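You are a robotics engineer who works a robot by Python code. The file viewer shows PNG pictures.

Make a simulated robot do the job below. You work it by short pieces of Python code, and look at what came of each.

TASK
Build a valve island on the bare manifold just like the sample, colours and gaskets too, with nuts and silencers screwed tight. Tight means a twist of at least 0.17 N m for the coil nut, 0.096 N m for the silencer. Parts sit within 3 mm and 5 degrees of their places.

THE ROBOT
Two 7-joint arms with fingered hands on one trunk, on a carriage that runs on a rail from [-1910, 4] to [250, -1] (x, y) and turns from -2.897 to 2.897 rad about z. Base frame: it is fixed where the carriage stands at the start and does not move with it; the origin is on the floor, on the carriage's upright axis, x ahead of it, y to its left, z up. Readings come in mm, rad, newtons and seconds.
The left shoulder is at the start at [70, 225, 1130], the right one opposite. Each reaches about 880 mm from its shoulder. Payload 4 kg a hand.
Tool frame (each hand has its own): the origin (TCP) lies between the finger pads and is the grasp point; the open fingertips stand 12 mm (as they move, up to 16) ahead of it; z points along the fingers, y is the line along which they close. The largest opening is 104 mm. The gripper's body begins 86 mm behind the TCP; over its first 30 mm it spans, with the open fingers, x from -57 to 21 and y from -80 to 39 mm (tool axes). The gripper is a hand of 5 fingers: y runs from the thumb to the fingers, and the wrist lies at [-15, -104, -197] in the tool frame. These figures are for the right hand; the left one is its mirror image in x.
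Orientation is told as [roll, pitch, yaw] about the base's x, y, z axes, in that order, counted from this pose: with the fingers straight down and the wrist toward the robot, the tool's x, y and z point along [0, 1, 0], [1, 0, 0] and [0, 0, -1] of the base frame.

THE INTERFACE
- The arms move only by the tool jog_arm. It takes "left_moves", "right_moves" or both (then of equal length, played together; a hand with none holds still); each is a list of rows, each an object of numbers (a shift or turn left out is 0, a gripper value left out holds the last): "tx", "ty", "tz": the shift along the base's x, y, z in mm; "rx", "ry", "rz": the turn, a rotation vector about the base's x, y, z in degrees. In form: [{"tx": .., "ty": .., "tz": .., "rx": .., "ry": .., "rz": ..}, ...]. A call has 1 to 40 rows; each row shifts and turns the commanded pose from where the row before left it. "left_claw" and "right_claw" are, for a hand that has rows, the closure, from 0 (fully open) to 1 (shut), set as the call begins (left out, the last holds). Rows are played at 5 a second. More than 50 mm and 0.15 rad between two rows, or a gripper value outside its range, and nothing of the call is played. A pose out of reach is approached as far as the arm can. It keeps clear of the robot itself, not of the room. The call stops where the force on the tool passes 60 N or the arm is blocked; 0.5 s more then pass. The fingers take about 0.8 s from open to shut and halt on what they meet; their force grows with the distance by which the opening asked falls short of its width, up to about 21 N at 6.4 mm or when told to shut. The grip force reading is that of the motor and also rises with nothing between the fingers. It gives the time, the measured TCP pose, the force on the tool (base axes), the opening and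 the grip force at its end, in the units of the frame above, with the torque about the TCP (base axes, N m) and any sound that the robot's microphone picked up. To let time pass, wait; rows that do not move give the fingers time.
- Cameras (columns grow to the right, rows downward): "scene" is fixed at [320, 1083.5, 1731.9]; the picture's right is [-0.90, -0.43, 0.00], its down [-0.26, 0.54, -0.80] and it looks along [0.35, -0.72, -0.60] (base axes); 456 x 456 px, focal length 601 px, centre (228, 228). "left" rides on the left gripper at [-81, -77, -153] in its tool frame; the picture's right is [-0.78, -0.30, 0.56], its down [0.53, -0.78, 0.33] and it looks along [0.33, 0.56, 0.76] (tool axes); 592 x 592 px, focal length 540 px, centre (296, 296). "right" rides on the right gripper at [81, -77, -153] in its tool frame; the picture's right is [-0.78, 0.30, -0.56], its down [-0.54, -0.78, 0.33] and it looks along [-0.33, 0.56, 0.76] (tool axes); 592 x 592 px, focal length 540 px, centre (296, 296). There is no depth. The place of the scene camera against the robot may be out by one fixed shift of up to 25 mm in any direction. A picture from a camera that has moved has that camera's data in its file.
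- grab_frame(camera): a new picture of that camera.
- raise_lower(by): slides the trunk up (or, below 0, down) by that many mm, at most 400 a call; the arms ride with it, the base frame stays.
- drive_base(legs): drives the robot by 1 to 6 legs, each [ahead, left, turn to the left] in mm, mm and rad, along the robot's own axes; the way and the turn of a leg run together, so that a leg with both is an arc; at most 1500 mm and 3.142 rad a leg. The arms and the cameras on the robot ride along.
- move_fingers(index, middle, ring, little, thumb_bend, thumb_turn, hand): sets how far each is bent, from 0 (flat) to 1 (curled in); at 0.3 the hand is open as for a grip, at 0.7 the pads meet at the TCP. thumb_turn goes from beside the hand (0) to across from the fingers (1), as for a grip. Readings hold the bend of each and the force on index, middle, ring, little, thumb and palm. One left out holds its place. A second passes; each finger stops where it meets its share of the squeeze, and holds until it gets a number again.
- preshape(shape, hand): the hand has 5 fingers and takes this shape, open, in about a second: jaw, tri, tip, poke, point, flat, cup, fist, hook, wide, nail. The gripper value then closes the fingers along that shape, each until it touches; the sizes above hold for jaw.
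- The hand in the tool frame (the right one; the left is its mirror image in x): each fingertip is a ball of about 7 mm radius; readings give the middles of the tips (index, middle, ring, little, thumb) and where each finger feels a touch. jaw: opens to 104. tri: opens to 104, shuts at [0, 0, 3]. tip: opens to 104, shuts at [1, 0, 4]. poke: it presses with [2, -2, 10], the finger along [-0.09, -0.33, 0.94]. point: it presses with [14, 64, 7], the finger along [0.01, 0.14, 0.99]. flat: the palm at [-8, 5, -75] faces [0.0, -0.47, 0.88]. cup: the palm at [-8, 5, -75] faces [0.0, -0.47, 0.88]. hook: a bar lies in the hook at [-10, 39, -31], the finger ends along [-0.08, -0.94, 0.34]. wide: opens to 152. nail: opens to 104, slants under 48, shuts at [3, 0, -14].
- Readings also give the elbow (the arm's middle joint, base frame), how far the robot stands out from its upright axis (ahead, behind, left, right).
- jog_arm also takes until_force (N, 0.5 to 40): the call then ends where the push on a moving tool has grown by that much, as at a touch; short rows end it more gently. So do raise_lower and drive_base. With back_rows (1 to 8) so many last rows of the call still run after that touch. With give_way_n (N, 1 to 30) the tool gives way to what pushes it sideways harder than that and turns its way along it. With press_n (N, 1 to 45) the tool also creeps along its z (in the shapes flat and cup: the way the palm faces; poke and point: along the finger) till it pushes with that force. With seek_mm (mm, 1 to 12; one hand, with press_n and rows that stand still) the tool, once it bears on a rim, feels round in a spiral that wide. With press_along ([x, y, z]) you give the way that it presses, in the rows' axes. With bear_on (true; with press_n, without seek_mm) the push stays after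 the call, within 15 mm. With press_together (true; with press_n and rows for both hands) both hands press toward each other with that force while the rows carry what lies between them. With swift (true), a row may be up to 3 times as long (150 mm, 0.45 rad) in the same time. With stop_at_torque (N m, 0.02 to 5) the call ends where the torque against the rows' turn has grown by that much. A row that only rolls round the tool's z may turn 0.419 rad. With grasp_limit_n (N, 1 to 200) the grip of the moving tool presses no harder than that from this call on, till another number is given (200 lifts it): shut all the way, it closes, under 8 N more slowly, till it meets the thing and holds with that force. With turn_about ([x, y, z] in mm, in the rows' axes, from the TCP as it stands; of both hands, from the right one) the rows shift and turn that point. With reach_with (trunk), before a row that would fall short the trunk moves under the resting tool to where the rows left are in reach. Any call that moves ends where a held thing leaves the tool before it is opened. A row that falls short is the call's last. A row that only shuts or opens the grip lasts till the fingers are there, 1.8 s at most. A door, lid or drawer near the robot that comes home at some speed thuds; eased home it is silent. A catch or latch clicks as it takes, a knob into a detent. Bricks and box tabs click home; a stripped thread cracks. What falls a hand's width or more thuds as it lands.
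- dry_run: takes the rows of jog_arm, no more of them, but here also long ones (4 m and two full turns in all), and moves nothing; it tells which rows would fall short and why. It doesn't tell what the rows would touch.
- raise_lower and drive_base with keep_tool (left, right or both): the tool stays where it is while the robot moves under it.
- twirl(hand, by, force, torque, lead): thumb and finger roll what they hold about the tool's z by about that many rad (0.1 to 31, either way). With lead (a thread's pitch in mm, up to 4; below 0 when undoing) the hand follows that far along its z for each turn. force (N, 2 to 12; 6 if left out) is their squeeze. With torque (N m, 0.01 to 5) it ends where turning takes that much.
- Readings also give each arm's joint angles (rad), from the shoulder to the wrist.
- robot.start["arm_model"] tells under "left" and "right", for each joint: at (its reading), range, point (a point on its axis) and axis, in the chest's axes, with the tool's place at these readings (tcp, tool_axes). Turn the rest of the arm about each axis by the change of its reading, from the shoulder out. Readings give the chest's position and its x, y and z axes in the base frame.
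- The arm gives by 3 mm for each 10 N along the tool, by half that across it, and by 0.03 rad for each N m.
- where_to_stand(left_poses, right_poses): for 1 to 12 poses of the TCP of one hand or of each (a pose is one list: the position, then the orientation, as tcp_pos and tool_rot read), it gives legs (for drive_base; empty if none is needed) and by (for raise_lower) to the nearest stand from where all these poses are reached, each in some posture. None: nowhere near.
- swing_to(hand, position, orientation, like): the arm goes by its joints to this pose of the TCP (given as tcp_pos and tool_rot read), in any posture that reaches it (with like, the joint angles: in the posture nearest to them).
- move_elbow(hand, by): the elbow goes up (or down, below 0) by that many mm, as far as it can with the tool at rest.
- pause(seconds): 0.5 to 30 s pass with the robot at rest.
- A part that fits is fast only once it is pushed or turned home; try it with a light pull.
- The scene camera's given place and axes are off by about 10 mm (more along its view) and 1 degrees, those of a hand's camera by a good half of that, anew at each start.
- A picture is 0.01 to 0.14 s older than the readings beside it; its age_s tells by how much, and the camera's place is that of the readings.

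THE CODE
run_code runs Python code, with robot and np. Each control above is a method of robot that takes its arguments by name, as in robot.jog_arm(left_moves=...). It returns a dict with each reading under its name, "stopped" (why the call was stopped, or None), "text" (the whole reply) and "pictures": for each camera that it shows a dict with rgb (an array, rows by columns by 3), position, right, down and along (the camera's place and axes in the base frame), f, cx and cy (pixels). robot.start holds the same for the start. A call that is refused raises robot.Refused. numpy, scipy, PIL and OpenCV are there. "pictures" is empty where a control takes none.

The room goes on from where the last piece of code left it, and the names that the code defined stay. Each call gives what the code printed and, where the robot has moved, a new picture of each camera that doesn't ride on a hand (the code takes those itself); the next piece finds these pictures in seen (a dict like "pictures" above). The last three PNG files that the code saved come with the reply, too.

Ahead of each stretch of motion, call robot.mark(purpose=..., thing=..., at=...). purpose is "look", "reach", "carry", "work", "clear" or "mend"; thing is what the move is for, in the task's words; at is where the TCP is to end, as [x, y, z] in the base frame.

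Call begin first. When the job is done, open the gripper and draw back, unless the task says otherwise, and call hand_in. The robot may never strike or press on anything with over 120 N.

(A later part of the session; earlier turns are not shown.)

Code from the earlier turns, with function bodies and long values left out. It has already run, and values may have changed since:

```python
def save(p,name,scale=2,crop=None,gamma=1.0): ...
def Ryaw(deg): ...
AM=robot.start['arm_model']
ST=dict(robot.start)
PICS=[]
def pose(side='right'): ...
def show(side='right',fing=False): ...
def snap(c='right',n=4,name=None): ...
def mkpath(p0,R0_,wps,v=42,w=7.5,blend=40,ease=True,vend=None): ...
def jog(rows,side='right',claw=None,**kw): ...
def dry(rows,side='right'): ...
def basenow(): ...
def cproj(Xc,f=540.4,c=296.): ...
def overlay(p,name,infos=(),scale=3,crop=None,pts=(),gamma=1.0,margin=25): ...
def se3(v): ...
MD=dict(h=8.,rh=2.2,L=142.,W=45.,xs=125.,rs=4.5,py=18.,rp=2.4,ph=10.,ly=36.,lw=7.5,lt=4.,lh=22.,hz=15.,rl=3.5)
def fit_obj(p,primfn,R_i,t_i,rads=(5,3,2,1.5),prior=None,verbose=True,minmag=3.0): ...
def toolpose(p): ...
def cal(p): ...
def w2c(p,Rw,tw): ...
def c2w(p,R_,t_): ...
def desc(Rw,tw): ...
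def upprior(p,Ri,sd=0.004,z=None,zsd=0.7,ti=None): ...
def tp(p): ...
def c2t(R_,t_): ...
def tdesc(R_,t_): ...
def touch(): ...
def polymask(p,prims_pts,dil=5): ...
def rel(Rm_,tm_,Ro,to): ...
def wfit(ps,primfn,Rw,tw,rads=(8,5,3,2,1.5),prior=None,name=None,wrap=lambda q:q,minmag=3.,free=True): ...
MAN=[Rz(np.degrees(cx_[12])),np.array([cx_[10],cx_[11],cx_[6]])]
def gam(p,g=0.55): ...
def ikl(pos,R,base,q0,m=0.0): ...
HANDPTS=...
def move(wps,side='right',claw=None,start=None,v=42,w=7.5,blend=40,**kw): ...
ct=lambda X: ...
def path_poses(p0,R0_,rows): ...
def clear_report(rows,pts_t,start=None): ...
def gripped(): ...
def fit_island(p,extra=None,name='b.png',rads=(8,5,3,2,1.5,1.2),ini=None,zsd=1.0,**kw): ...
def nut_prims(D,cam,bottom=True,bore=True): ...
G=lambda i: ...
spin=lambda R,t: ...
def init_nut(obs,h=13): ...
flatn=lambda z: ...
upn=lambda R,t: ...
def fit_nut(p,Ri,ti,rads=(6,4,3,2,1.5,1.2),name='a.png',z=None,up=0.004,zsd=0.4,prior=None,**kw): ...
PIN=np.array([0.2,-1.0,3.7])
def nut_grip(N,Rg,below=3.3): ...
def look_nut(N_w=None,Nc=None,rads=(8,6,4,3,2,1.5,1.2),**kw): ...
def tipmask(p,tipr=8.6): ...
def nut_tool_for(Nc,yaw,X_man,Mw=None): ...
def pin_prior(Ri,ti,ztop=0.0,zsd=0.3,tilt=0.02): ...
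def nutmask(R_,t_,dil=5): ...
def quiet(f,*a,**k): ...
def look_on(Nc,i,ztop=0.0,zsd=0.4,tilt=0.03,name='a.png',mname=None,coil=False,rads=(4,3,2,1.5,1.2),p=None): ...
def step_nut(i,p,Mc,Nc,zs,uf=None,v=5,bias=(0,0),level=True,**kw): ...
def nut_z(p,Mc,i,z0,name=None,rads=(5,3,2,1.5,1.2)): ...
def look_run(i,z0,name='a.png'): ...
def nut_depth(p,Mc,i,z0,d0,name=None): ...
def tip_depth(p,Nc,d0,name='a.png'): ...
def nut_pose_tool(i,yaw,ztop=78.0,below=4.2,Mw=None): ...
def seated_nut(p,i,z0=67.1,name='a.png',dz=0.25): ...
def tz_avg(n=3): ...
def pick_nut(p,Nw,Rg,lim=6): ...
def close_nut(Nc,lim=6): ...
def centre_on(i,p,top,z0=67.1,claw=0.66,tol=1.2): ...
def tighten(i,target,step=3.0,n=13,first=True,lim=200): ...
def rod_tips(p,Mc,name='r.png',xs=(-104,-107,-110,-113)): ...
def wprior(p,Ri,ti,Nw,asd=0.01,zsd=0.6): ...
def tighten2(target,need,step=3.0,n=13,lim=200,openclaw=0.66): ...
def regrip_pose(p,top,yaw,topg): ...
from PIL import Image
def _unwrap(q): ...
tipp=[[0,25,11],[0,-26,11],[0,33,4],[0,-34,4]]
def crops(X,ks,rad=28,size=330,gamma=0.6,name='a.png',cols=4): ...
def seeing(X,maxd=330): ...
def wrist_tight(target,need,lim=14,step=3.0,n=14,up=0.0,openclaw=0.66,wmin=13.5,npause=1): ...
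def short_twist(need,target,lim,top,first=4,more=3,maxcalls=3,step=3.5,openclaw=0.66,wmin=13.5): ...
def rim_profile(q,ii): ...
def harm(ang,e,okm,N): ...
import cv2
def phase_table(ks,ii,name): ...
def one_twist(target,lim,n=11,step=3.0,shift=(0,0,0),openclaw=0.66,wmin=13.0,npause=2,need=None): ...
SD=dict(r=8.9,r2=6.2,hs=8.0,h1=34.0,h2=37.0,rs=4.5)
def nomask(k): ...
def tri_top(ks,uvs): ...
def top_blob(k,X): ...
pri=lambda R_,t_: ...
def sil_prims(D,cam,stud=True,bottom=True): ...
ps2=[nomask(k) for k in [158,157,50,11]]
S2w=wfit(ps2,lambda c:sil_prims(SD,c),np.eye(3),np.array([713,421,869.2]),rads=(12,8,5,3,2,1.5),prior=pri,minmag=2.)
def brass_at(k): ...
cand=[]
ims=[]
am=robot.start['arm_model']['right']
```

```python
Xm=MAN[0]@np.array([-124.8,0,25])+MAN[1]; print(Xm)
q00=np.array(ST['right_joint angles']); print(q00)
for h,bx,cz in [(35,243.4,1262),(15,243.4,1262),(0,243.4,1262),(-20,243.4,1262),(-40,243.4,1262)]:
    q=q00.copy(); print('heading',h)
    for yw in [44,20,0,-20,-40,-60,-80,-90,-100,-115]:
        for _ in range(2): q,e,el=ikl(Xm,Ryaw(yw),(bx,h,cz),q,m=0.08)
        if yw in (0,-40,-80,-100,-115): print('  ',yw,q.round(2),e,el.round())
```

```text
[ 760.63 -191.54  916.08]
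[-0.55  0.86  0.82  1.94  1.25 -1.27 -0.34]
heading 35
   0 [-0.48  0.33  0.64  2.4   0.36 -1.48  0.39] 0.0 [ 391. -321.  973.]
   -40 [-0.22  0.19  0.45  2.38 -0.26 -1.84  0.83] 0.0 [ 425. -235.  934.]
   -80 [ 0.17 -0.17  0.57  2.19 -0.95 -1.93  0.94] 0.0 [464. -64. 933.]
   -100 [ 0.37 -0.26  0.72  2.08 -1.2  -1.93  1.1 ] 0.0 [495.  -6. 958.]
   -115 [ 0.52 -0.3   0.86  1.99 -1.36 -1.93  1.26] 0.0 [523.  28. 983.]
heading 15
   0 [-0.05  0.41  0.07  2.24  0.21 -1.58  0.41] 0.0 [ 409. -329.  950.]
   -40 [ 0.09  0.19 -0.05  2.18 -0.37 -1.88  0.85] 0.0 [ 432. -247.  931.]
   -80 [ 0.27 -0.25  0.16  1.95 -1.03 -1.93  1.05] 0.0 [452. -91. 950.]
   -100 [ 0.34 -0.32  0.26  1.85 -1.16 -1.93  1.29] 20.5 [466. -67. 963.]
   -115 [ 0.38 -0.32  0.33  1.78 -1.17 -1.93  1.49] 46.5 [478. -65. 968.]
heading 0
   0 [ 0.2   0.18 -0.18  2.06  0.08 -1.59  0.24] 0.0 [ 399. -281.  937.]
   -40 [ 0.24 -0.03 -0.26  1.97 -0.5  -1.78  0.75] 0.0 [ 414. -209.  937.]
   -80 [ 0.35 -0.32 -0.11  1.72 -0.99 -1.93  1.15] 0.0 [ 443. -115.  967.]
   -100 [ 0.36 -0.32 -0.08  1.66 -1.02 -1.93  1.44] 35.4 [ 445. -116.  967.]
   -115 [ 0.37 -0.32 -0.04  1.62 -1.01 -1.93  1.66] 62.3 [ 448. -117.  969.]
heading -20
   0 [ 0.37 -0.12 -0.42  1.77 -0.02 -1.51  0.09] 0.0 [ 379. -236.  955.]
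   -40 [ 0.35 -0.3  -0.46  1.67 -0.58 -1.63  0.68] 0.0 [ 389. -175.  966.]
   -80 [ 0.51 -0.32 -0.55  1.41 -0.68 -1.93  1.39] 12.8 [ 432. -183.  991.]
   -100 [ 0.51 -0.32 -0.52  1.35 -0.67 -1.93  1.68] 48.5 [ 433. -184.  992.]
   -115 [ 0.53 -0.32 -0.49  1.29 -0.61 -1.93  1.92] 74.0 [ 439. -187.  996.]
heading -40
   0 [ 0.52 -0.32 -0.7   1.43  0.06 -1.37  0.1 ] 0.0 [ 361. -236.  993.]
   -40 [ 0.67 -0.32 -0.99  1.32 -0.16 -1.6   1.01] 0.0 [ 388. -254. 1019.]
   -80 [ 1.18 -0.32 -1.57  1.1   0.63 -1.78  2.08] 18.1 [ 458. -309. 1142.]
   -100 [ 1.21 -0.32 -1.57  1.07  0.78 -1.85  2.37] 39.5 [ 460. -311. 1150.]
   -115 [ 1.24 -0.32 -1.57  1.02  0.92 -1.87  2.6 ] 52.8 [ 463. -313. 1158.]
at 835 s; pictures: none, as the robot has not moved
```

```python
def best_margin(pos,R,base,q0):
    rg=np.array(AM['right']['range']); best=None
    for m in [0.4,0.3,0.25,0.2,0.15,0.1,0.05,0.02]:
        q=q0.copy()
        for _ in range(3): q,e,el=ikl(pos,R,base,q,m=m)
        if e<0.3: return m,q.round(2),el.round()
    return None
seed=np.array([0.37,-0.26,0.72,2.08,-1.2,-1.93,1.1])
for h in (35,50):
  for cz in (1200,1262,1330,1400):
    print(h,cz,[ (yw,best_margin(Xm,Ryaw(yw),(243.4,h,cz),seed)) for yw in (-85,-110)])
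P0,R0_=pose()
for yw in (-85,-110):
    rows=mkpath(P0,R0_,[(P0+[0,0,45],R0_),(np.array([700,0,990.]),Ryaw(0)),(np.array([730,-150,990.]),Ryaw(-70)),(Xm+[0,0,60],Ryaw(yw)),(Xm,Ryaw(yw))],v=42,w=7.5,blend=25)
    print(len(rows),dry(rows,'right')['text'][:400])
```

```text
35 1200 [(-85, (0.1, array([ 0.43, -0.26,  0.67,  2.24, -1.23, -1.91,  0.73]), array([512.,   4., 904.]))), (-110, (0.05, array([ 0.61, -0.29,  0.8 ,  2.09, -1.47, -1.96,  1.03]), array([546.,  37., 936.])))]
35 1262 [(-85, (0.1, array([ 0.27, -0.27,  0.67,  2.16, -1.08, -1.84,  0.93]), array([471., -20., 947.]))), (-110, (0.05, array([ 0.45, -0.27,  0.78,  2.02, -1.29, -1.96,  1.21]), array([513.,   9., 969.])))]
35 1330 [(-85, (0.15, array([ 0.14, -0.25,  0.65,  2.04, -0.95, -1.76,  1.14]), array([ 438.,  -49., 1003.]))), (-110, (0.1, array([ 0.35, -0.29,  0.81,  1.9 , -1.16, -1.86,  1.4 ]), array([ 486.,   -3., 1025.])))]
35 1400 [(-85, (0.25, array([-0.  , -0.15,  0.55,  1.87, -0.78, -1.71,  1.39]), array([ 420., -101., 1062.]))), (-110, (0.15, array([ 0.25, -0.25,  0.79,  1.73, -1.01, -1.78,  1.59]), array([ 469.,  -31., 1081.])))]
50 1200 [(-85, (0.15, array([ 0.44, -0.13,  1.07,  2.36, -1.14, -1.86,  0.58]), array([540.,  44., 897.]))), (-110, (0.25, array([ 0.74, -0.15,  1.23,  2.21, -1.48, -1.76,  0.86]), array([586., 108., 953.])))]
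50 1262 [(-85, (0.2, array([ 0.27, -0.19,  1.07,  2.28, -0.98, -1.81,  0.81]), array([488.,  14., 939.]))), (-110, (0.2, array([ 0.53, -0.18,  1.22,  2.13, -1.28, -1.81,  1.05]), array([542.,  72., 974.])))]
50 1330 [(-85, (0.2, array([ 0.07, -0.2 ,  1.  ,  2.15, -0.81, -1.75,  1.08]), array([444., -30., 995.]))), (-110, (0.2, array([ 0.35, -0.2 ,  1.18,  2.01, -1.09, -1.81,  1.28]), array([ 502.,   34., 1016.])))]
50 1400 [(-85, (0.25, array([-0.1 , -0.15,  0.88,  1.97, -0.67, -1.69,  1.35]), array([ 420.,  -83., 1062.]))), (-110, (0.2, array([ 0.23, -0.2 ,  1.15,  1.84, -0.95, -1.73,  1.48]), array([ 478.,    6., 1074.])))]
22 right hand would fall short: row 6, 7, 8, 9 (row 6: joint 4 at its end (1 is at the shoulder); short by 15.0 mm and 0.035 rad; another posture of the arm reaches the last pose; with reach_with the robot looks for a place from which the rows are in reach)
right fingertips at the last pose, as now bent (base frame): [[762.0, -217.0, 911.0], [750.0, -188.0, 962.0], [734.0, -187.0, 971.0], [723.0, -18
25 right hand would fall short: row 6, 7, 8, 9 (row 6: joint 4 at its end (1 is at the shoulder); short by 19.0 mm and 0.052 rad; another posture of the arm reaches the last pose; with reach_with the robot looks for a place from which the rows are in reach)
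right fingertips at the last pose, as now bent (base frame): [[751.0, -215.0, 911.0], [752.0, -185.0, 962.0], [738.0, -176.0, 971.0], [728.0, -17
at 835 s; pictures: scene
```

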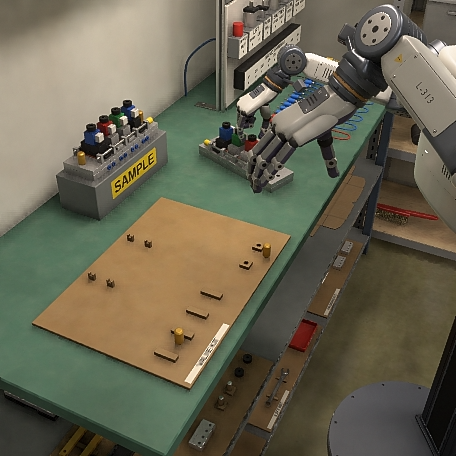

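```python
THING='silencer'; GH=28.5   # height of the pinch above the stud's end
def silmask(R_,t_,dil=5):
    a=np.linspace(0,2*np.pi,24); g=np.vstack([np.stack([r_*np.cos(a),r_*np.sin(a),0*a+z],1) for r_,z in((5,0),(9.1,6.5),(9.1,34.5),(6.5,37))]); return polymask(None,cproj(g@R_.T+t_),dil)
def fit_sil(p,Ri,ti,prior,rads=(6,4,3,2,1.5,1.2),name='a.png',**kw):
    R_,t_,sd,inf=fit_obj(gam(p),lambda c:sil_prims(SD,c,stud=False,**kw),Ri,ti,rads=rads,prior=lambda x:np.r_[prior(x),x[5]/0.01],minmag=1.5)
    print(' sil',desc(*c2w(p,R_,t_)),sd[:3],np.degrees(sd[3:5])); print('  ',tdesc(R_,t_),'grip point in tool',ct(R_@[0,0,GH]+t_).round(2))
    if name: overlay(p,name,inf,gamma=0.7)
    return R_,t_
def sil_grip(Sw,Rg): return Sw[1]+Sw[0]@[0,0,GH]-Rg@PIN
def sil_prior(Ri,ti,zg=3.7,zsd=0.6,tilt=0.05):
    def pr(x):
        dR,dt=se3(x); Ro,to=c2t(Ri@dR,ti+Ri@dt); g_=to+Ro[:,2]*GH; return np.r_[(g_[2]-zg)/zsd,Ro[:2,2]/tilt]
    return pr
silpts=[[0,0,33],[9,0,25],[-9,0,25],[0,9,25],[0,-9,25]]
P0,R0_=pose(); Rg=Ryaw(85); pre=sil_grip(S2w,Rg)+[0,0,46]; print(pre)
wps=[(P0+[0,0,38],R0_),(np.array([790,-20,1008.]),Ryaw(68)),(np.array([735,230,990.]),Ryaw(82)),(pre+[0,-14,12],Rg),(pre,Rg)]
rows=mkpath(P0,R0_,wps,v=42,w=7.5,blend=25); print(len(rows)); print(dry(rows,'right')['text'][:200])
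clear_report(rows,tipp)
Xp=MAN[0]@np.array([124.8,0,25])+MAN[1]
for yw in (85,70,55): print(yw,best_margin(Xp,Ryaw(yw),basenow(),np.array([-0.2,0.94,0.7,1.56,1.43,-1.6,-0.92])))
```

```text
[714.74 425.25 947.28]
18
every row is in reach
right fingertips at the last pose, as now bent (base frame): [[716.0, 450.0, 941.0], [723.0, 421.0, 992.0], [738.0, 416.0, 1001.0], [749.0, 414.0, 1007.0], [712.0, 400.0, 942.0]]
[ 856. -225.  992.] [-0.55  0.89  0.87  1.95  1.28 -1.32 -0.31] 0.0 [ 511. -423. 1083.] held: sample 207 man 23 zmin 980 | hand: sample 171 man 87 | arm: man 241
[ 847. -199. 1006.] [-0.53  0.93  0.84  2.01  1.3  -1.34 -0.27] 0.0 [ 521. -423. 1089.] held: sample 214 man 29 zmin 995 | hand: sample 169 man 107 | arm: man 245
[ 834. -159. 1006.] [-0.5   0.97  0.75  2.07  1.31 -1.31 -0.23] 0.0 [ 534. -422. 1095.] held: sample 228 man 39 zmin 995 | hand: sample 178 man 126 | arm: man 237
[ 822. -120. 1007.] [-0.45  1.02  0.64  2.12  1.31 -1.28 -0.18] 0.0 [ 552. -420. 1104.] held: sample 243 man 65 zmin 996 | hand: sample 190 man 141 | arm: man 233
[ 809.  -80. 1007.] [-0.37  1.09  0.49  2.16  1.31 -1.23 -0.13] 0.0 [ 575. -416. 1117.] held: sample 258 man 89 zmin 996 | hand: sample 204 man 144 | arm: man 231
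[ 796.  -40. 1008.] [-0.21  1.15  0.28  2.18  1.3  -1.19 -0.07] 0.0 [ 602. -405. 1128.] held: sample 273 man 117 zmin 997 | hand: sample 218 man 157 | arm: man 231
[ 786.   -1. 1007.] [ 0.04  1.11  0.03  2.18  1.24 -1.24 -0.04] 0.0 [ 626. -378. 1110.] held: sample 286 man 148 zmin 996 | hand: sample 230 man 177 | arm: man 220
[ 777.   40. 1004.] [ 0.24  0.99 -0.15  2.17  1.15 -1.33 -0.  ] 0.0 [ 645. -339. 1084.] held: sample 296 man 183 zmin 993 | hand: sample 240 man 203 | arm: man 200
[ 768.   80. 1001.] [ 0.37  0.88 -0.28  2.15  1.08 -1.39  0.02] 0.0 [ 659. -299. 1063.] held: sample 306 man 220 zmin 990 | hand: sample 250 man 227 | arm: man 178
[759. 121. 998.] [ 0.48  0.77 -0.39  2.1   1.01 -1.43  0.03] 0.0 [ 670. -258. 1049.] held: sample 316 man 258 zmin 987 | hand: sample 260 man 254 | arm: man 157
[750. 162. 995.] [ 0.56  0.67 -0.49  2.04  0.95 -1.46  0.03] 0.0 [ 678. -217. 1040.] held: sample 328 man 298 zmin 984 | hand: sample 272 man 285 | arm: man 144
[741. 202. 992.] [ 0.63  0.57 -0.56  1.97  0.9  -1.46  0.02] 0.0 [ 682. -179. 1035.] held: sample 343 man 337 zmin 981 | hand: sample 289 man 318 | arm: man 141
[734. 243. 988.] [ 0.69  0.47 -0.63  1.88  0.86 -1.46  0.01] 0.0 [ 683. -140. 1034.] held: sample 357 man 377 zmin 977 | hand: sample 307 man 353 | arm: man 152
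[729. 285. 981.] [ 0.74  0.37 -0.68  1.77  0.81 -1.43 -0.  ] 0.0 [ 681. -103. 1035.] held: sample 368 man 417 zmin 970 | hand: sample 312 man 388 | arm: man 167
[724. 325. 974.] [ 0.79  0.28 -0.73  1.65  0.77 -1.4  -0.01] 0.0 [ 677.  -68. 1039.] held: sample 384 man 456 zmin 963 | hand: sample 322 man 423 | arm: man 187
[720. 366. 967.] [ 0.84  0.18 -0.76  1.5   0.74 -1.35 -0.04] 0.0 [ 670.  -33. 1047.] held: sample 403 man 496 zmin 956 | hand: sample 337 man 461 | arm: man 214
[715. 406. 960.] [ 0.89  0.08 -0.79  1.34  0.72 -1.29 -0.07] 0.0 [ 661.    2. 1058.] held: sample 425 man 536 zmin 949 | hand: sample 356 man 497 | arm: man 246
[715. 425. 947.] [ 0.9   0.03 -0.8   1.24  0.71 -1.24 -0.09] 0.0 [ 654.   17. 1062.] held: sample 435 man 554 zmin 936 | hand: sample 365 man 513 | arm: man 263
85 (0.4, array([ 0.55,  1.04,  0.03,  0.67,  1.44, -1.61, -1.61]), array([ 686., -323., 1126.]))
70 (0.4, array([ 0.33,  0.97,  0.35,  0.91,  1.31, -1.53, -1.31]), array([ 657., -331., 1091.]))
55 (0.4, array([ 0.15,  0.95,  0.44,  1.1 ,  1.28, -1.37, -1.  ]), array([ 630., -347., 1076.]))
at 835 s; pictures: scene
```

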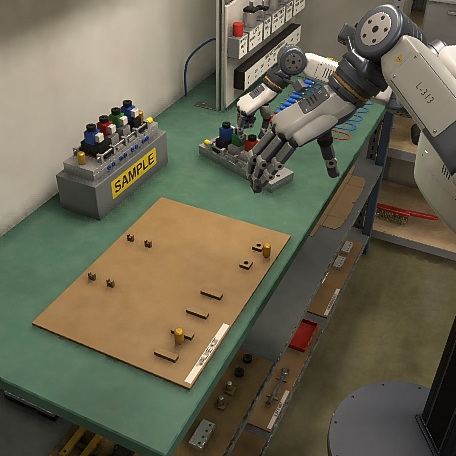

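```python
def j2peak(rows):
    q=np.array(ST['right_joint angles']); b=basenow(); out=[]
    for P_,R in path_poses(*pose(),rows):
        q,e,el=ikl(P_,R,b,q); out.append(np.r_[q,e,el[2]])
    out=np.array(out); return out[:,1].max().round(2),out[:,7].max(),out[-1].round(2)
for mid in [((790,-20,1008),68,(735,230,990),82),((840,-20,1004),62,(780,230,980),78),((860,-20,1004),52,(790,230,975),72),((850,-60,1002),50,(790,180,965),66)]:
    wps=[(P0+[0,0,36],R0_),(np.array(mid[0],float),Ryaw(mid[1])),(np.array(mid[2],float),Ryaw(mid[3])),(pre+[4,-14,10],Rg),(pre,Rg)]
    rows=mkpath(P0,R0_,wps,v=42,w=7.5,blend=25); print(mid,j2peak(rows))
```

```text
((790, -20, 1008), 68, (735, 230, 990), 82) (np.float64(1.15), np.float64(0.0), array([   0.9 ,    0.03,   -0.8 ,    1.24,    0.71,   -1.24,   -0.09,
          0.  , 1061.83]))
((840, -20, 1004), 62, (780, 230, 980), 78) (np.float64(1.15), np.float64(0.0), array([   0.9 ,    0.03,   -0.8 ,    1.24,    0.71,   -1.24,   -0.09,
          0.  , 1061.5 ]))
((860, -20, 1004), 52, (790, 230, 975), 72) (np.float64(1.14), np.float64(0.0), array([   0.9 ,    0.03,   -0.8 ,    1.24,    0.71,   -1.24,   -0.09,
          0.  , 1061.52]))
((850, -60, 1002), 50, (790, 180, 965), 66) (np.float64(1.12), np.float64(0.0), array([   0.9 ,    0.03,   -0.79,    1.24,    0.7 ,   -1.24,   -0.1 ,
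          0.  , 1060.32]))
at 835 s; pictures: none, as the robot has not moved
```

```python
wps=[(P0+[0,0,38],R0_),(np.array([810,-20,1006.]),Ryaw(62)),(np.array([750,230,985.]),Ryaw(78)),(pre+[2,-14,11],Rg),(pre,Rg)]
robot.mark(purpose='reach',thing='silencer',at=[float(v) for v in pre])
move(wps,v=42,w=7.5,blend=25,claw=0.66)
p=snap('right',5); p['mask']=tipmask(p); save(p,'b.png',gamma=0.8)
Ri,ti=w2c(p,np.eye(3),S2w[1])
Sc=fit_sil(p,Ri,ti,upprior(p,Ri,0.004,z=869.2,zsd=0.5,ti=ti),rads=(12,8,6,4,3,2,1.5,1.2)); Sw=c2w(p,*Sc)
```

```text
t=839.4 stop=None pos=[711.1, 423.4, 944.8] rpy=[-0.06, -0.06, 85.08] F=[-0.9, 1.0, -0.7] T=[0.0, -0.04, -0.02] w=35.4 gf=0.2
   q [0.92, 0.052, -0.855, 1.248, 0.744, -1.211, -0.058] elbow [662.1, 12.1, 1065.5] miss [-3.64 -1.85 -2.48]
  view 244 n 81 / 82 med 0.461 inl 0.59
 sil pos=[715.83, 423.35, 868.23] yaw=-0.00 up=[-0.17, -0.02] [0.17 0.12 0.36] [0.14 0.16]
   tool pos=[-3.93, -0.56, 77.35] xaxis=[-0.996, 0.086, -0.004] zaxis=[0.004, -0.0, -1.0] grip point in tool [-3.83 -0.56 48.85]
at 839 s; pictures: scene, b.png, a.png
```

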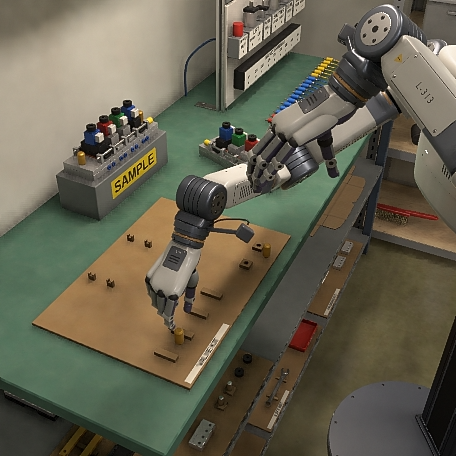

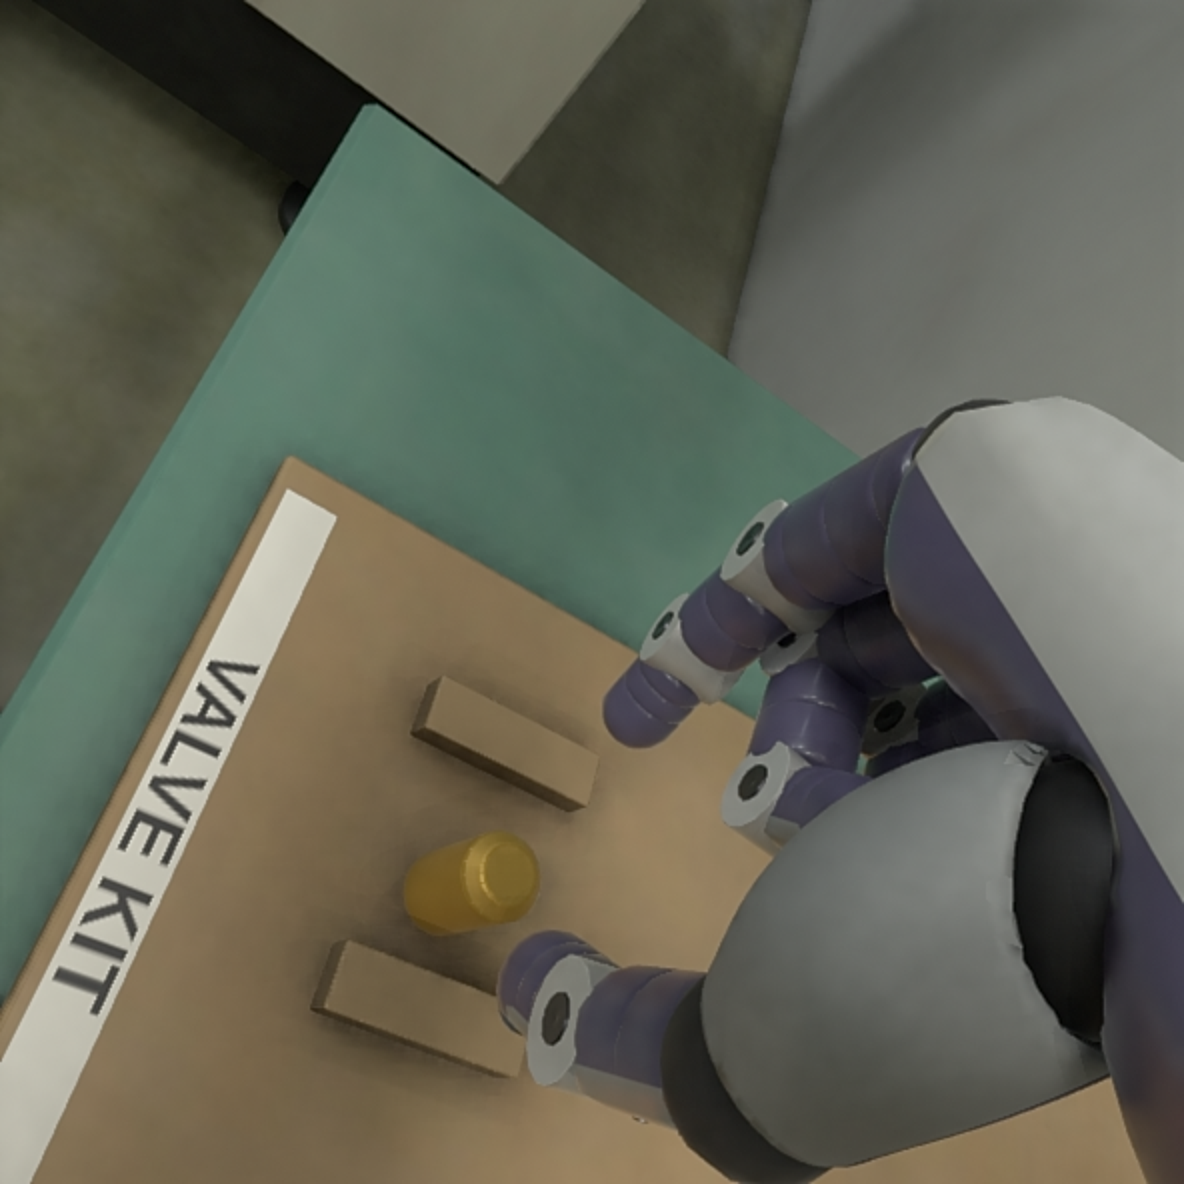

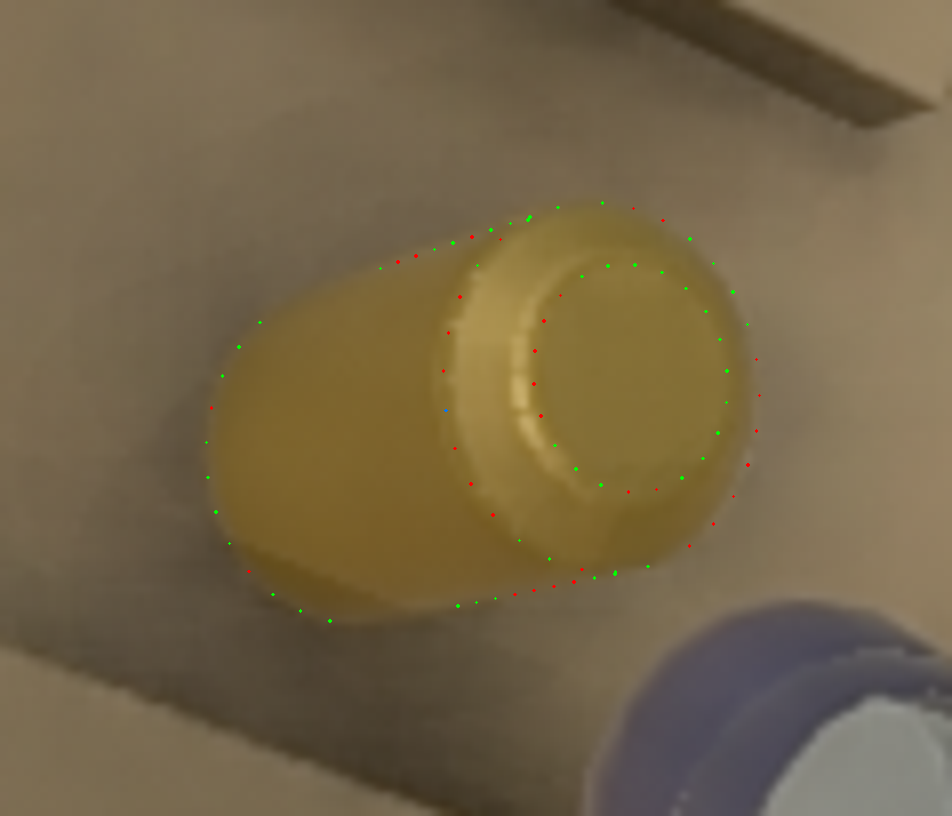

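```python
tg=sil_grip((np.eye(3),Sw[1]),Rg); robot.mark(purpose='reach',thing='silencer',at=[float(v) for v in tg])
move([(tg+[0,0,24],Rg),(tg+[0,0,1.0],None)],start=tp(p),v=16,blend=10); touch()
p=snap('right',5); p['mask']=tipmask(p); Ri,ti=w2c(p,np.eye(3),Sw[1])
Sc=fit_sil(p,Ri,ti,upprior(p,Ri,0.004,z=869.0,zsd=1.0,ti=ti),rads=(12,8,6,4,3,2,1.5,1.2))
```

```text
t=840.6 stop=None pos=[718.1, 425.8, 901.7] rpy=[-0.06, -0.06, 84.97] F=[0.3, 0.2, -0.1] T=[0.01, -0.01, 0.0] w=35.4 gf=0.0
   q [0.876, 0.045, -0.867, 1.164, 0.733, -1.114, -0.113] elbow [650.5, 10.7, 1053.6] miss [1.98 1.48 0.27]
  touch None
  view 245 n 78 / 82 med 0.411 inl 0.71
 sil pos=[715.29, 425.24, 868.09] yaw=0.00 up=[-0.51, -0.01] [0.16 0.12 0.31] [0.13 0.14]
   tool pos=[2.42, -1.34, 34.12] xaxis=[-0.996, 0.088, -0.01] zaxis=[0.01, -0.001, -1.0] grip point in tool [ 2.7  -1.37  5.62]
at 841 s; pictures: scene, a.png
```

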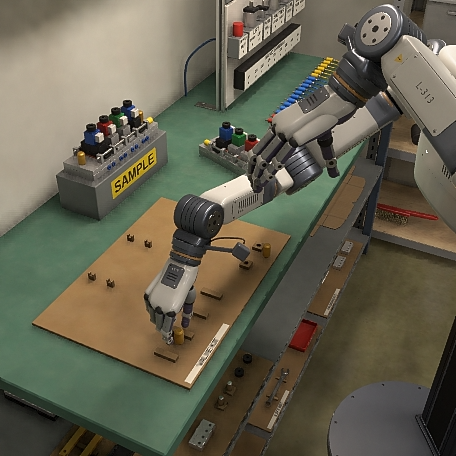

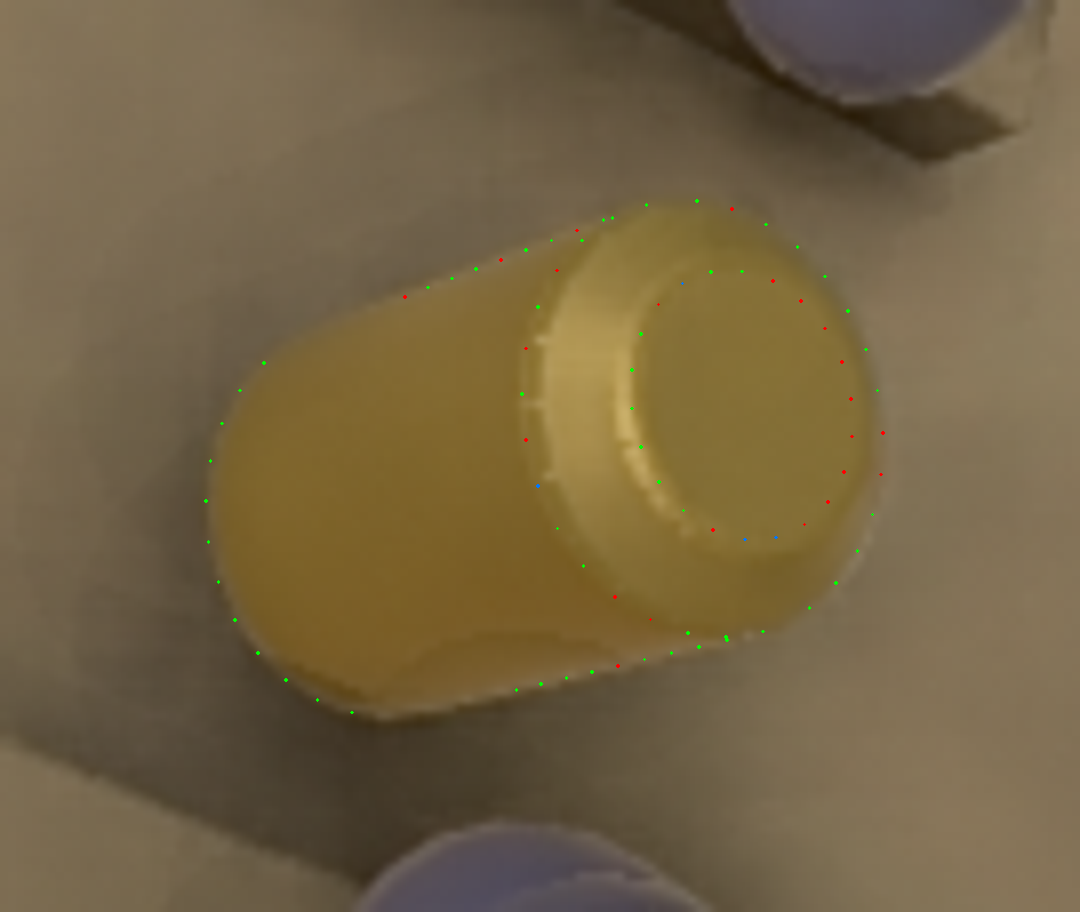

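```python
GT=np.array([0.4,-1.1,3.9])
def sil_err(Sc): return ct(Sc[0]@[0,0,GH]+Sc[1])-GT
Sw=c2w(p,*Sc); d=toolpose(p)[0]@sil_err(Sc)*0.85
r=jog([dict(tx=float(d[0]),ty=float(d[1]),tz=float(d[2])),{}],claw=0.70); show(); touch()
p=snap('right',5); p['mask']=tipmask(p); Ri,ti=w2c(p,np.eye(3),Sw[1])
Sc=fit_sil(p,Ri,ti,upprior(p,Ri,0.004,z=868.4,zsd=1.0,ti=ti),rads=(10,8,6,4,3,2,1.5,1.2)); print(sil_err(Sc))
```

```text
t=841.2 stop=None pos=[714.9, 426.4, 899.1] rpy=[-0.06, -0.06, 84.97] F=[0.1, -0.4, 0.7] T=[0.03, -0.01, -0.03] w=31.2 gf=0.0
  touch None
  view 246 n 75 / 82 med 0.429 inl 0.64
 sil pos=[714.72, 424.35, 868.11] yaw=-0.00 up=[-0.41, -0.14] [0.18 0.12 0.35] [0.14 0.14]
   tool pos=[0.37, -1.76, 32.26] xaxis=[-0.996, 0.088, -0.008] zaxis=[0.008, -0.003, -1.0] grip point in tool [ 0.59 -1.84  3.76]
[ 0.19 -0.74 -0.14]
at 841 s; pictures: scene, a.png
```

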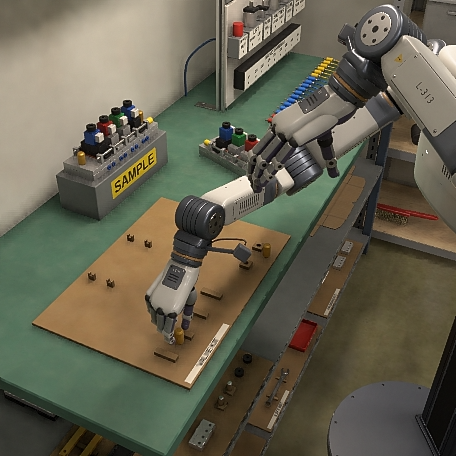

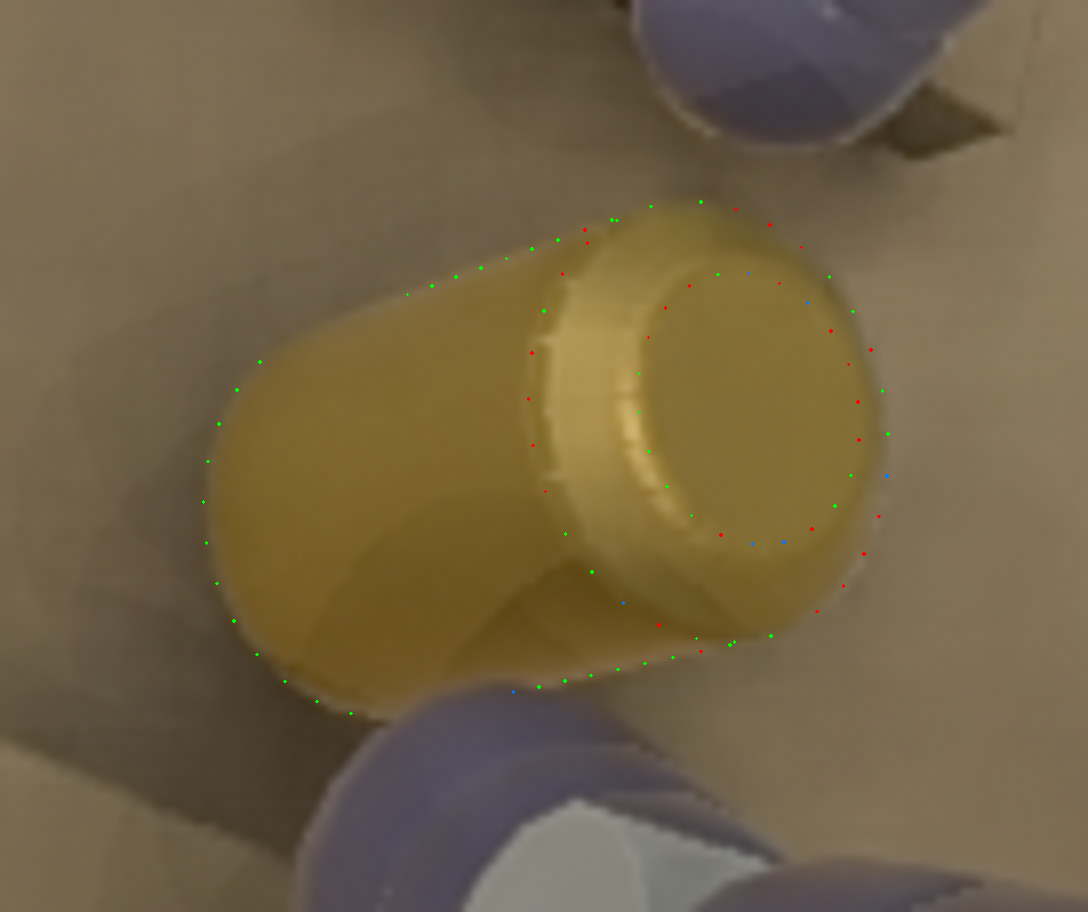

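```python
r=jog([{}]*3,claw=1.0,grasp_limit_n=6); show(fing=True); touch(); assert gripped()
p=snap('right',5); p['mask']=tipmask(p); Sc=fit_sil(p,*Sc,sil_prior(*Sc,zg=3.8),rads=(8,6,4,3,2,1.5,1.2))
HOLE={s_:np.array([s_*124.77,0,0]) for s_ in(-1,1)}
pt,Rt=nut_tool_for(Sc,80,HOLE[1]+[0,0,22]); print(pt)
P0,R0_=pose()
wps=[(P0+[0,0,40],R0_),(np.array([815,200,985.]),Ryaw(83)),(np.array([930,-110,1010.]),Ryaw(80)),(np.array([pt[0],pt[1]+4,1008.]),Rt),(pt,Rt)]
rows=mkpath(P0,R0_,wps,v=42,w=7,blend=22); print(len(rows)); print(dry(rows,'right')['text'][:100])
clear_report(rows,silpts)
```

```text
t=843.2 stop=None pos=[715.0, 426.3, 899.2] rpy=[-0.06, -0.11, 84.97] F=[0.3, -0.1, -0.2] T=[0.0, -0.01, 0.0] w=14.8 gf=5.8
  tips=[[1.1, 13.7, 3.1], [-9.0, -3.9, -53.1], [-24.9, -6.6, -60.2], [-35.9, -8.2, -65.8], [0.6, -13.8, 3.2]] ff=[5.0, 0.1, 0.0, 0.0, 5.0, 0.1] bend=[0.64, 0.96, 0.98, 1.0, 0.65, 1.0] q=[0.873, 0.045, -0.869, 1.169, 0.728, -1.114, -0.108] elbow=[649.9, 8.8, 1057.1]
  touch [[1.3, 9.4, 3.4], None, None, None, [-0.3, -7.9, 3.0]]
  view 247 n 61 / 82 med 0.22 inl 0.77
 sil pos=[715.01, 424.68, 868.18] yaw=-0.01 up=[-0.64, 2.29] [0.15 0.13 0.29] [0.18 0.16]
   tool pos=[0.26, -1.34, 32.35] xaxis=[-0.996, 0.088, -0.012] zaxis=[0.016, 0.04, -0.999] grip point in tool [ 0.71 -0.21  3.88]
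[ 995.67 -275.52  945.44]
22
every row is in reach
right fingertips at the last pose, as now bent (base frame): [[998.0, -263.0, 
[715. 426. 924.] [ 0.9   0.05 -0.86  1.21  0.73 -1.16 -0.08] 0.0 [ 656.   13. 1061.] held: sample 444 man 579 zmin 891 | hand: sample 366 man 509 | arm: man 258
[725. 404. 944.] [ 0.9   0.11 -0.84  1.31  0.76 -1.22 -0.07] 0.0 [ 668.   -6. 1061.] held: sample 422 man 556 zmin 911 | hand: sample 347 man 490 | arm: man 239
[741. 367. 951.] [ 0.86  0.21 -0.8   1.42  0.8  -1.27 -0.08] 0.0 [ 680.  -38. 1055.] held: sample 389 man 517 zmin 918 | hand: sample 317 man 456 | arm: man 211
[758. 330. 959.] [ 0.84  0.3  -0.77  1.52  0.84 -1.3  -0.09] 0.0 [ 689.  -70. 1053.] held: sample 357 man 479 zmin 926 | hand: sample 290 man 423 | arm: man 187
[773. 294. 966.] [ 0.81  0.39 -0.72  1.59  0.89 -1.32 -0.11] 0.0 [ 696. -101. 1053.] held: sample 327 man 443 zmin 933 | hand: sample 267 man 392 | arm: man 171
[790. 258. 973.] [ 0.78  0.48 -0.68  1.65  0.95 -1.34 -0.14] 0.0 [ 701. -133. 1056.] held: sample 299 man 406 zmin 940 | hand: sample 248 man 362 | arm: man 153
[805. 222. 981.] [ 0.75  0.57 -0.62  1.7   1.02 -1.35 -0.17] 0.0 [ 704. -163. 1060.] held: sample 274 man 370 zmin 948 | hand: sample 233 man 335 | arm: man 143
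[821. 184. 986.] [ 0.72  0.66 -0.57  1.73  1.08 -1.35 -0.22] 0.0 [ 704. -195. 1066.] held: sample 254 man 335 zmin 953 | hand: sample 210 man 309 | arm: man 140
[835. 146. 989.] [ 0.67  0.74 -0.51  1.76  1.15 -1.35 -0.27] 0.0 [ 701. -227. 1072.] held: sample 239 man 299 zmin 956 | hand: sample 188 man 279 | arm: man 147
[849. 109. 992.] [ 0.62  0.83 -0.45  1.77  1.23 -1.34 -0.32] 0.0 [ 696. -256. 1081.] held: sample 225 man 265 zmin 959 | hand: sample 174 man 253 | arm: man 155
[863.  71. 995.] [ 0.56  0.91 -0.38  1.76  1.3  -1.33 -0.39] 0.0 [ 689. -285. 1091.] held: sample 211 man 232 zmin 962 | hand: sample 159 man 230 | arm: man 166
[877.  32. 999.] [ 0.5   0.99 -0.31  1.74  1.38 -1.32 -0.47] 0.0 [ 681. -310. 1103.] held: sample 197 man 202 zmin 966 | hand: sample 145 man 210 | arm: man 177
[ 891.   -5. 1002.] [ 0.44  1.05 -0.23  1.71  1.46 -1.31 -0.55] 0.0 [ 673. -332. 1115.] held: sample 183 man 174 zmin 969 | hand: sample 131 man 189 | arm: man 190
[ 905.  -43. 1005.] [ 0.37  1.11 -0.16  1.66  1.54 -1.31 -0.65] 0.0 [ 665. -350. 1127.] held: sample 169 man 145 zmin 972 | hand: sample 116 man 171 | arm: man 202
[ 919.  -82. 1008.] [ 0.3   1.16 -0.08  1.59  1.61 -1.32 -0.74] 0.0 [ 658. -365. 1138.] held: sample 155 man 119 zmin 975 | hand: sample 102 man 158 | arm: man 215
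[ 934. -119. 1010.] [ 0.25  1.2  -0.01  1.51  1.66 -1.35 -0.84] 0.0 [ 653. -374. 1147.] held: sample 141 man 95 zmin 977 | hand: sample 88 man 149 | arm: man 225
[ 949. -157. 1009.] [ 0.23  1.22  0.03  1.4   1.7  -1.38 -0.96] 0.0 [ 652. -379. 1153.] held: sample 125 man 73 zmin 976 | hand: sample 72 man 144 | arm: man 233
[ 964. -194. 1009.] [ 0.25  1.23  0.04  1.27  1.73 -1.43 -1.07] 0.0 [ 654. -379. 1158.] held: sample 114 man 56 zmin 976 | hand: sample 57 man 143 | arm: man 239
[ 979. -232. 1008.] [ 0.33  1.23  0.01  1.12  1.73 -1.5  -1.19] 0.0 [ 661. -375. 1163.] held: sample 117 man 33 zmin 975 | hand: sample 52 man 147 | arm: man 246
[ 994. -268. 1006.] [ 0.47  1.22 -0.05  0.93  1.68 -1.57 -1.32] 0.0 [ 673. -364. 1167.] held: sample 128 man 36 zmin 973 | hand: sample 74 man 138 | arm: man 254
[ 996. -274.  970.] [ 0.45  1.18 -0.06  0.86  1.67 -1.53 -1.4 ] 0.0 [ 673. -358. 1155.] held: sample 132 man 23 zmin 937 | hand: sample 78 man 103 | arm: man 228
[ 996. -276.  945.] [ 0.45  1.15 -0.07  0.82  1.66 -1.51 -1.44] 0.0 [ 673. -353. 1146.] held: sample 133 man 12 zmin 912 | hand: sample 80 man 80 | arm: man 209
at 843 s; pictures: scene, a.png
```

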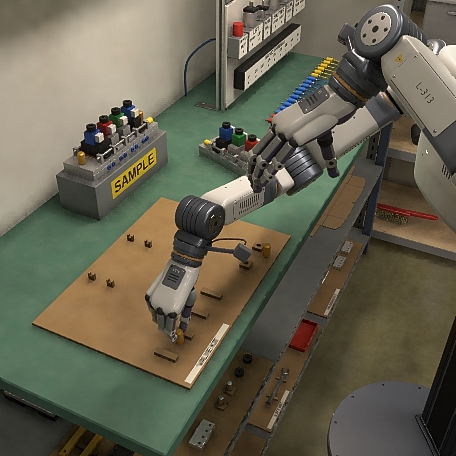

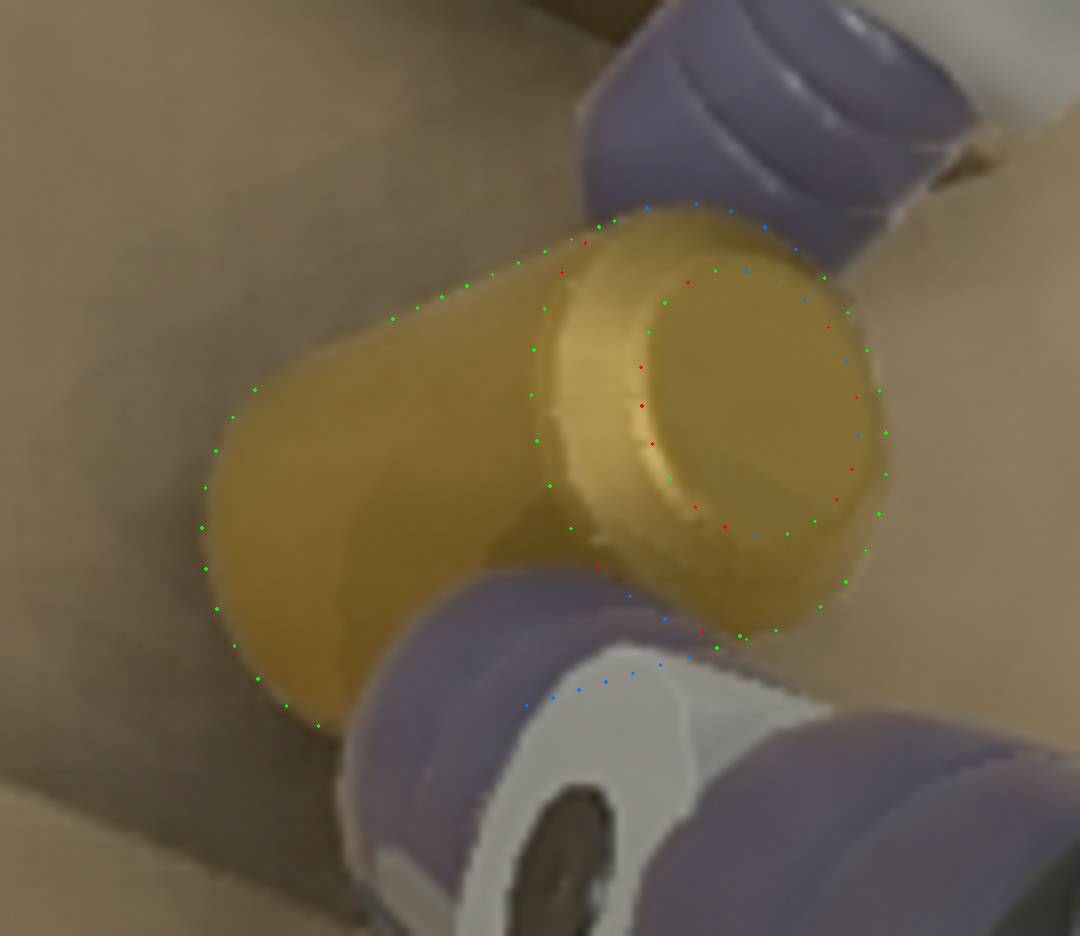

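```python
robot.mark(purpose='carry',thing='silencer',at=[float(v) for v in pt])
move(wps,v=42,w=7,blend=22); touch()
def look_sil(Sc,s_,name='a.png',mname=None,zg=3.8,zsd=0.6,rads=(6,4,3,2,1.5,1.2),p=None):
    if p is None: p=snap('right',5); p['mask']=tipmask(p)
    Sc=fit_sil(p,*Sc,sil_prior(*Sc,zg=zg,zsd=zsd),rads=rads,name=name)
    Mc=quiet(fit_island,p,silmask(*Sc),name=mname,valves=(),coils=False,zsd=0.8)
    R_,t_=rel(*Mc,*Sc); print(' manifold',desc(*c2w(p,*Mc))); print(' silencer in manifold',desc(R_,t_),'off hole',(t_-HOLE[s_]).round(2))
    return p,Sc,Mc
p,Sc,Mc=look_sil(Sc,1,mname='b.png'); save(p,'c.png')
```

```text
t=848.1 stop=None pos=[994.9, -275.0, 946.6] rpy=[0.06, 0.11, 79.81] F=[0.4, 0.3, 0.2] T=[-0.03, -0.01, 0.02] w=14.7 gf=6.3
   q [0.452, 1.155, -0.08, 0.822, 1.665, -1.503, -1.438] elbow [674.5, -354.1, 1146.8] miss [-0.77  0.52  1.16]
  touch [[1.4, 9.1, 4.2], None, None, None, [-0.4, -8.1, 2.7]]
  view 248 n 55 / 68 med 0.308 inl 0.62
 sil pos=[994.83, -276.21, 915.66] yaw=-5.17 up=[1.1, 3.26] [0.16 0.17 0.36] [0.19 0.17]
   tool pos=[0.35, -1.9, 31.56] xaxis=[-0.996, 0.087, 0.012] zaxis=[-0.007, 0.057, -0.998] grip point in tool [ 0.16 -0.28  3.1 ]
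 manifold pos=[877.16, -234.16, 891.03] yaw=-20.02 up=[-0.01, -0.13]
 silencer in manifold pos=[124.94, 0.83, 24.72] yaw=14.84 up=[-0.12, 3.57] off hole [ 0.17  0.83 24.72]
at 848 s; pictures: scene, a.png, b.png, c.png
```

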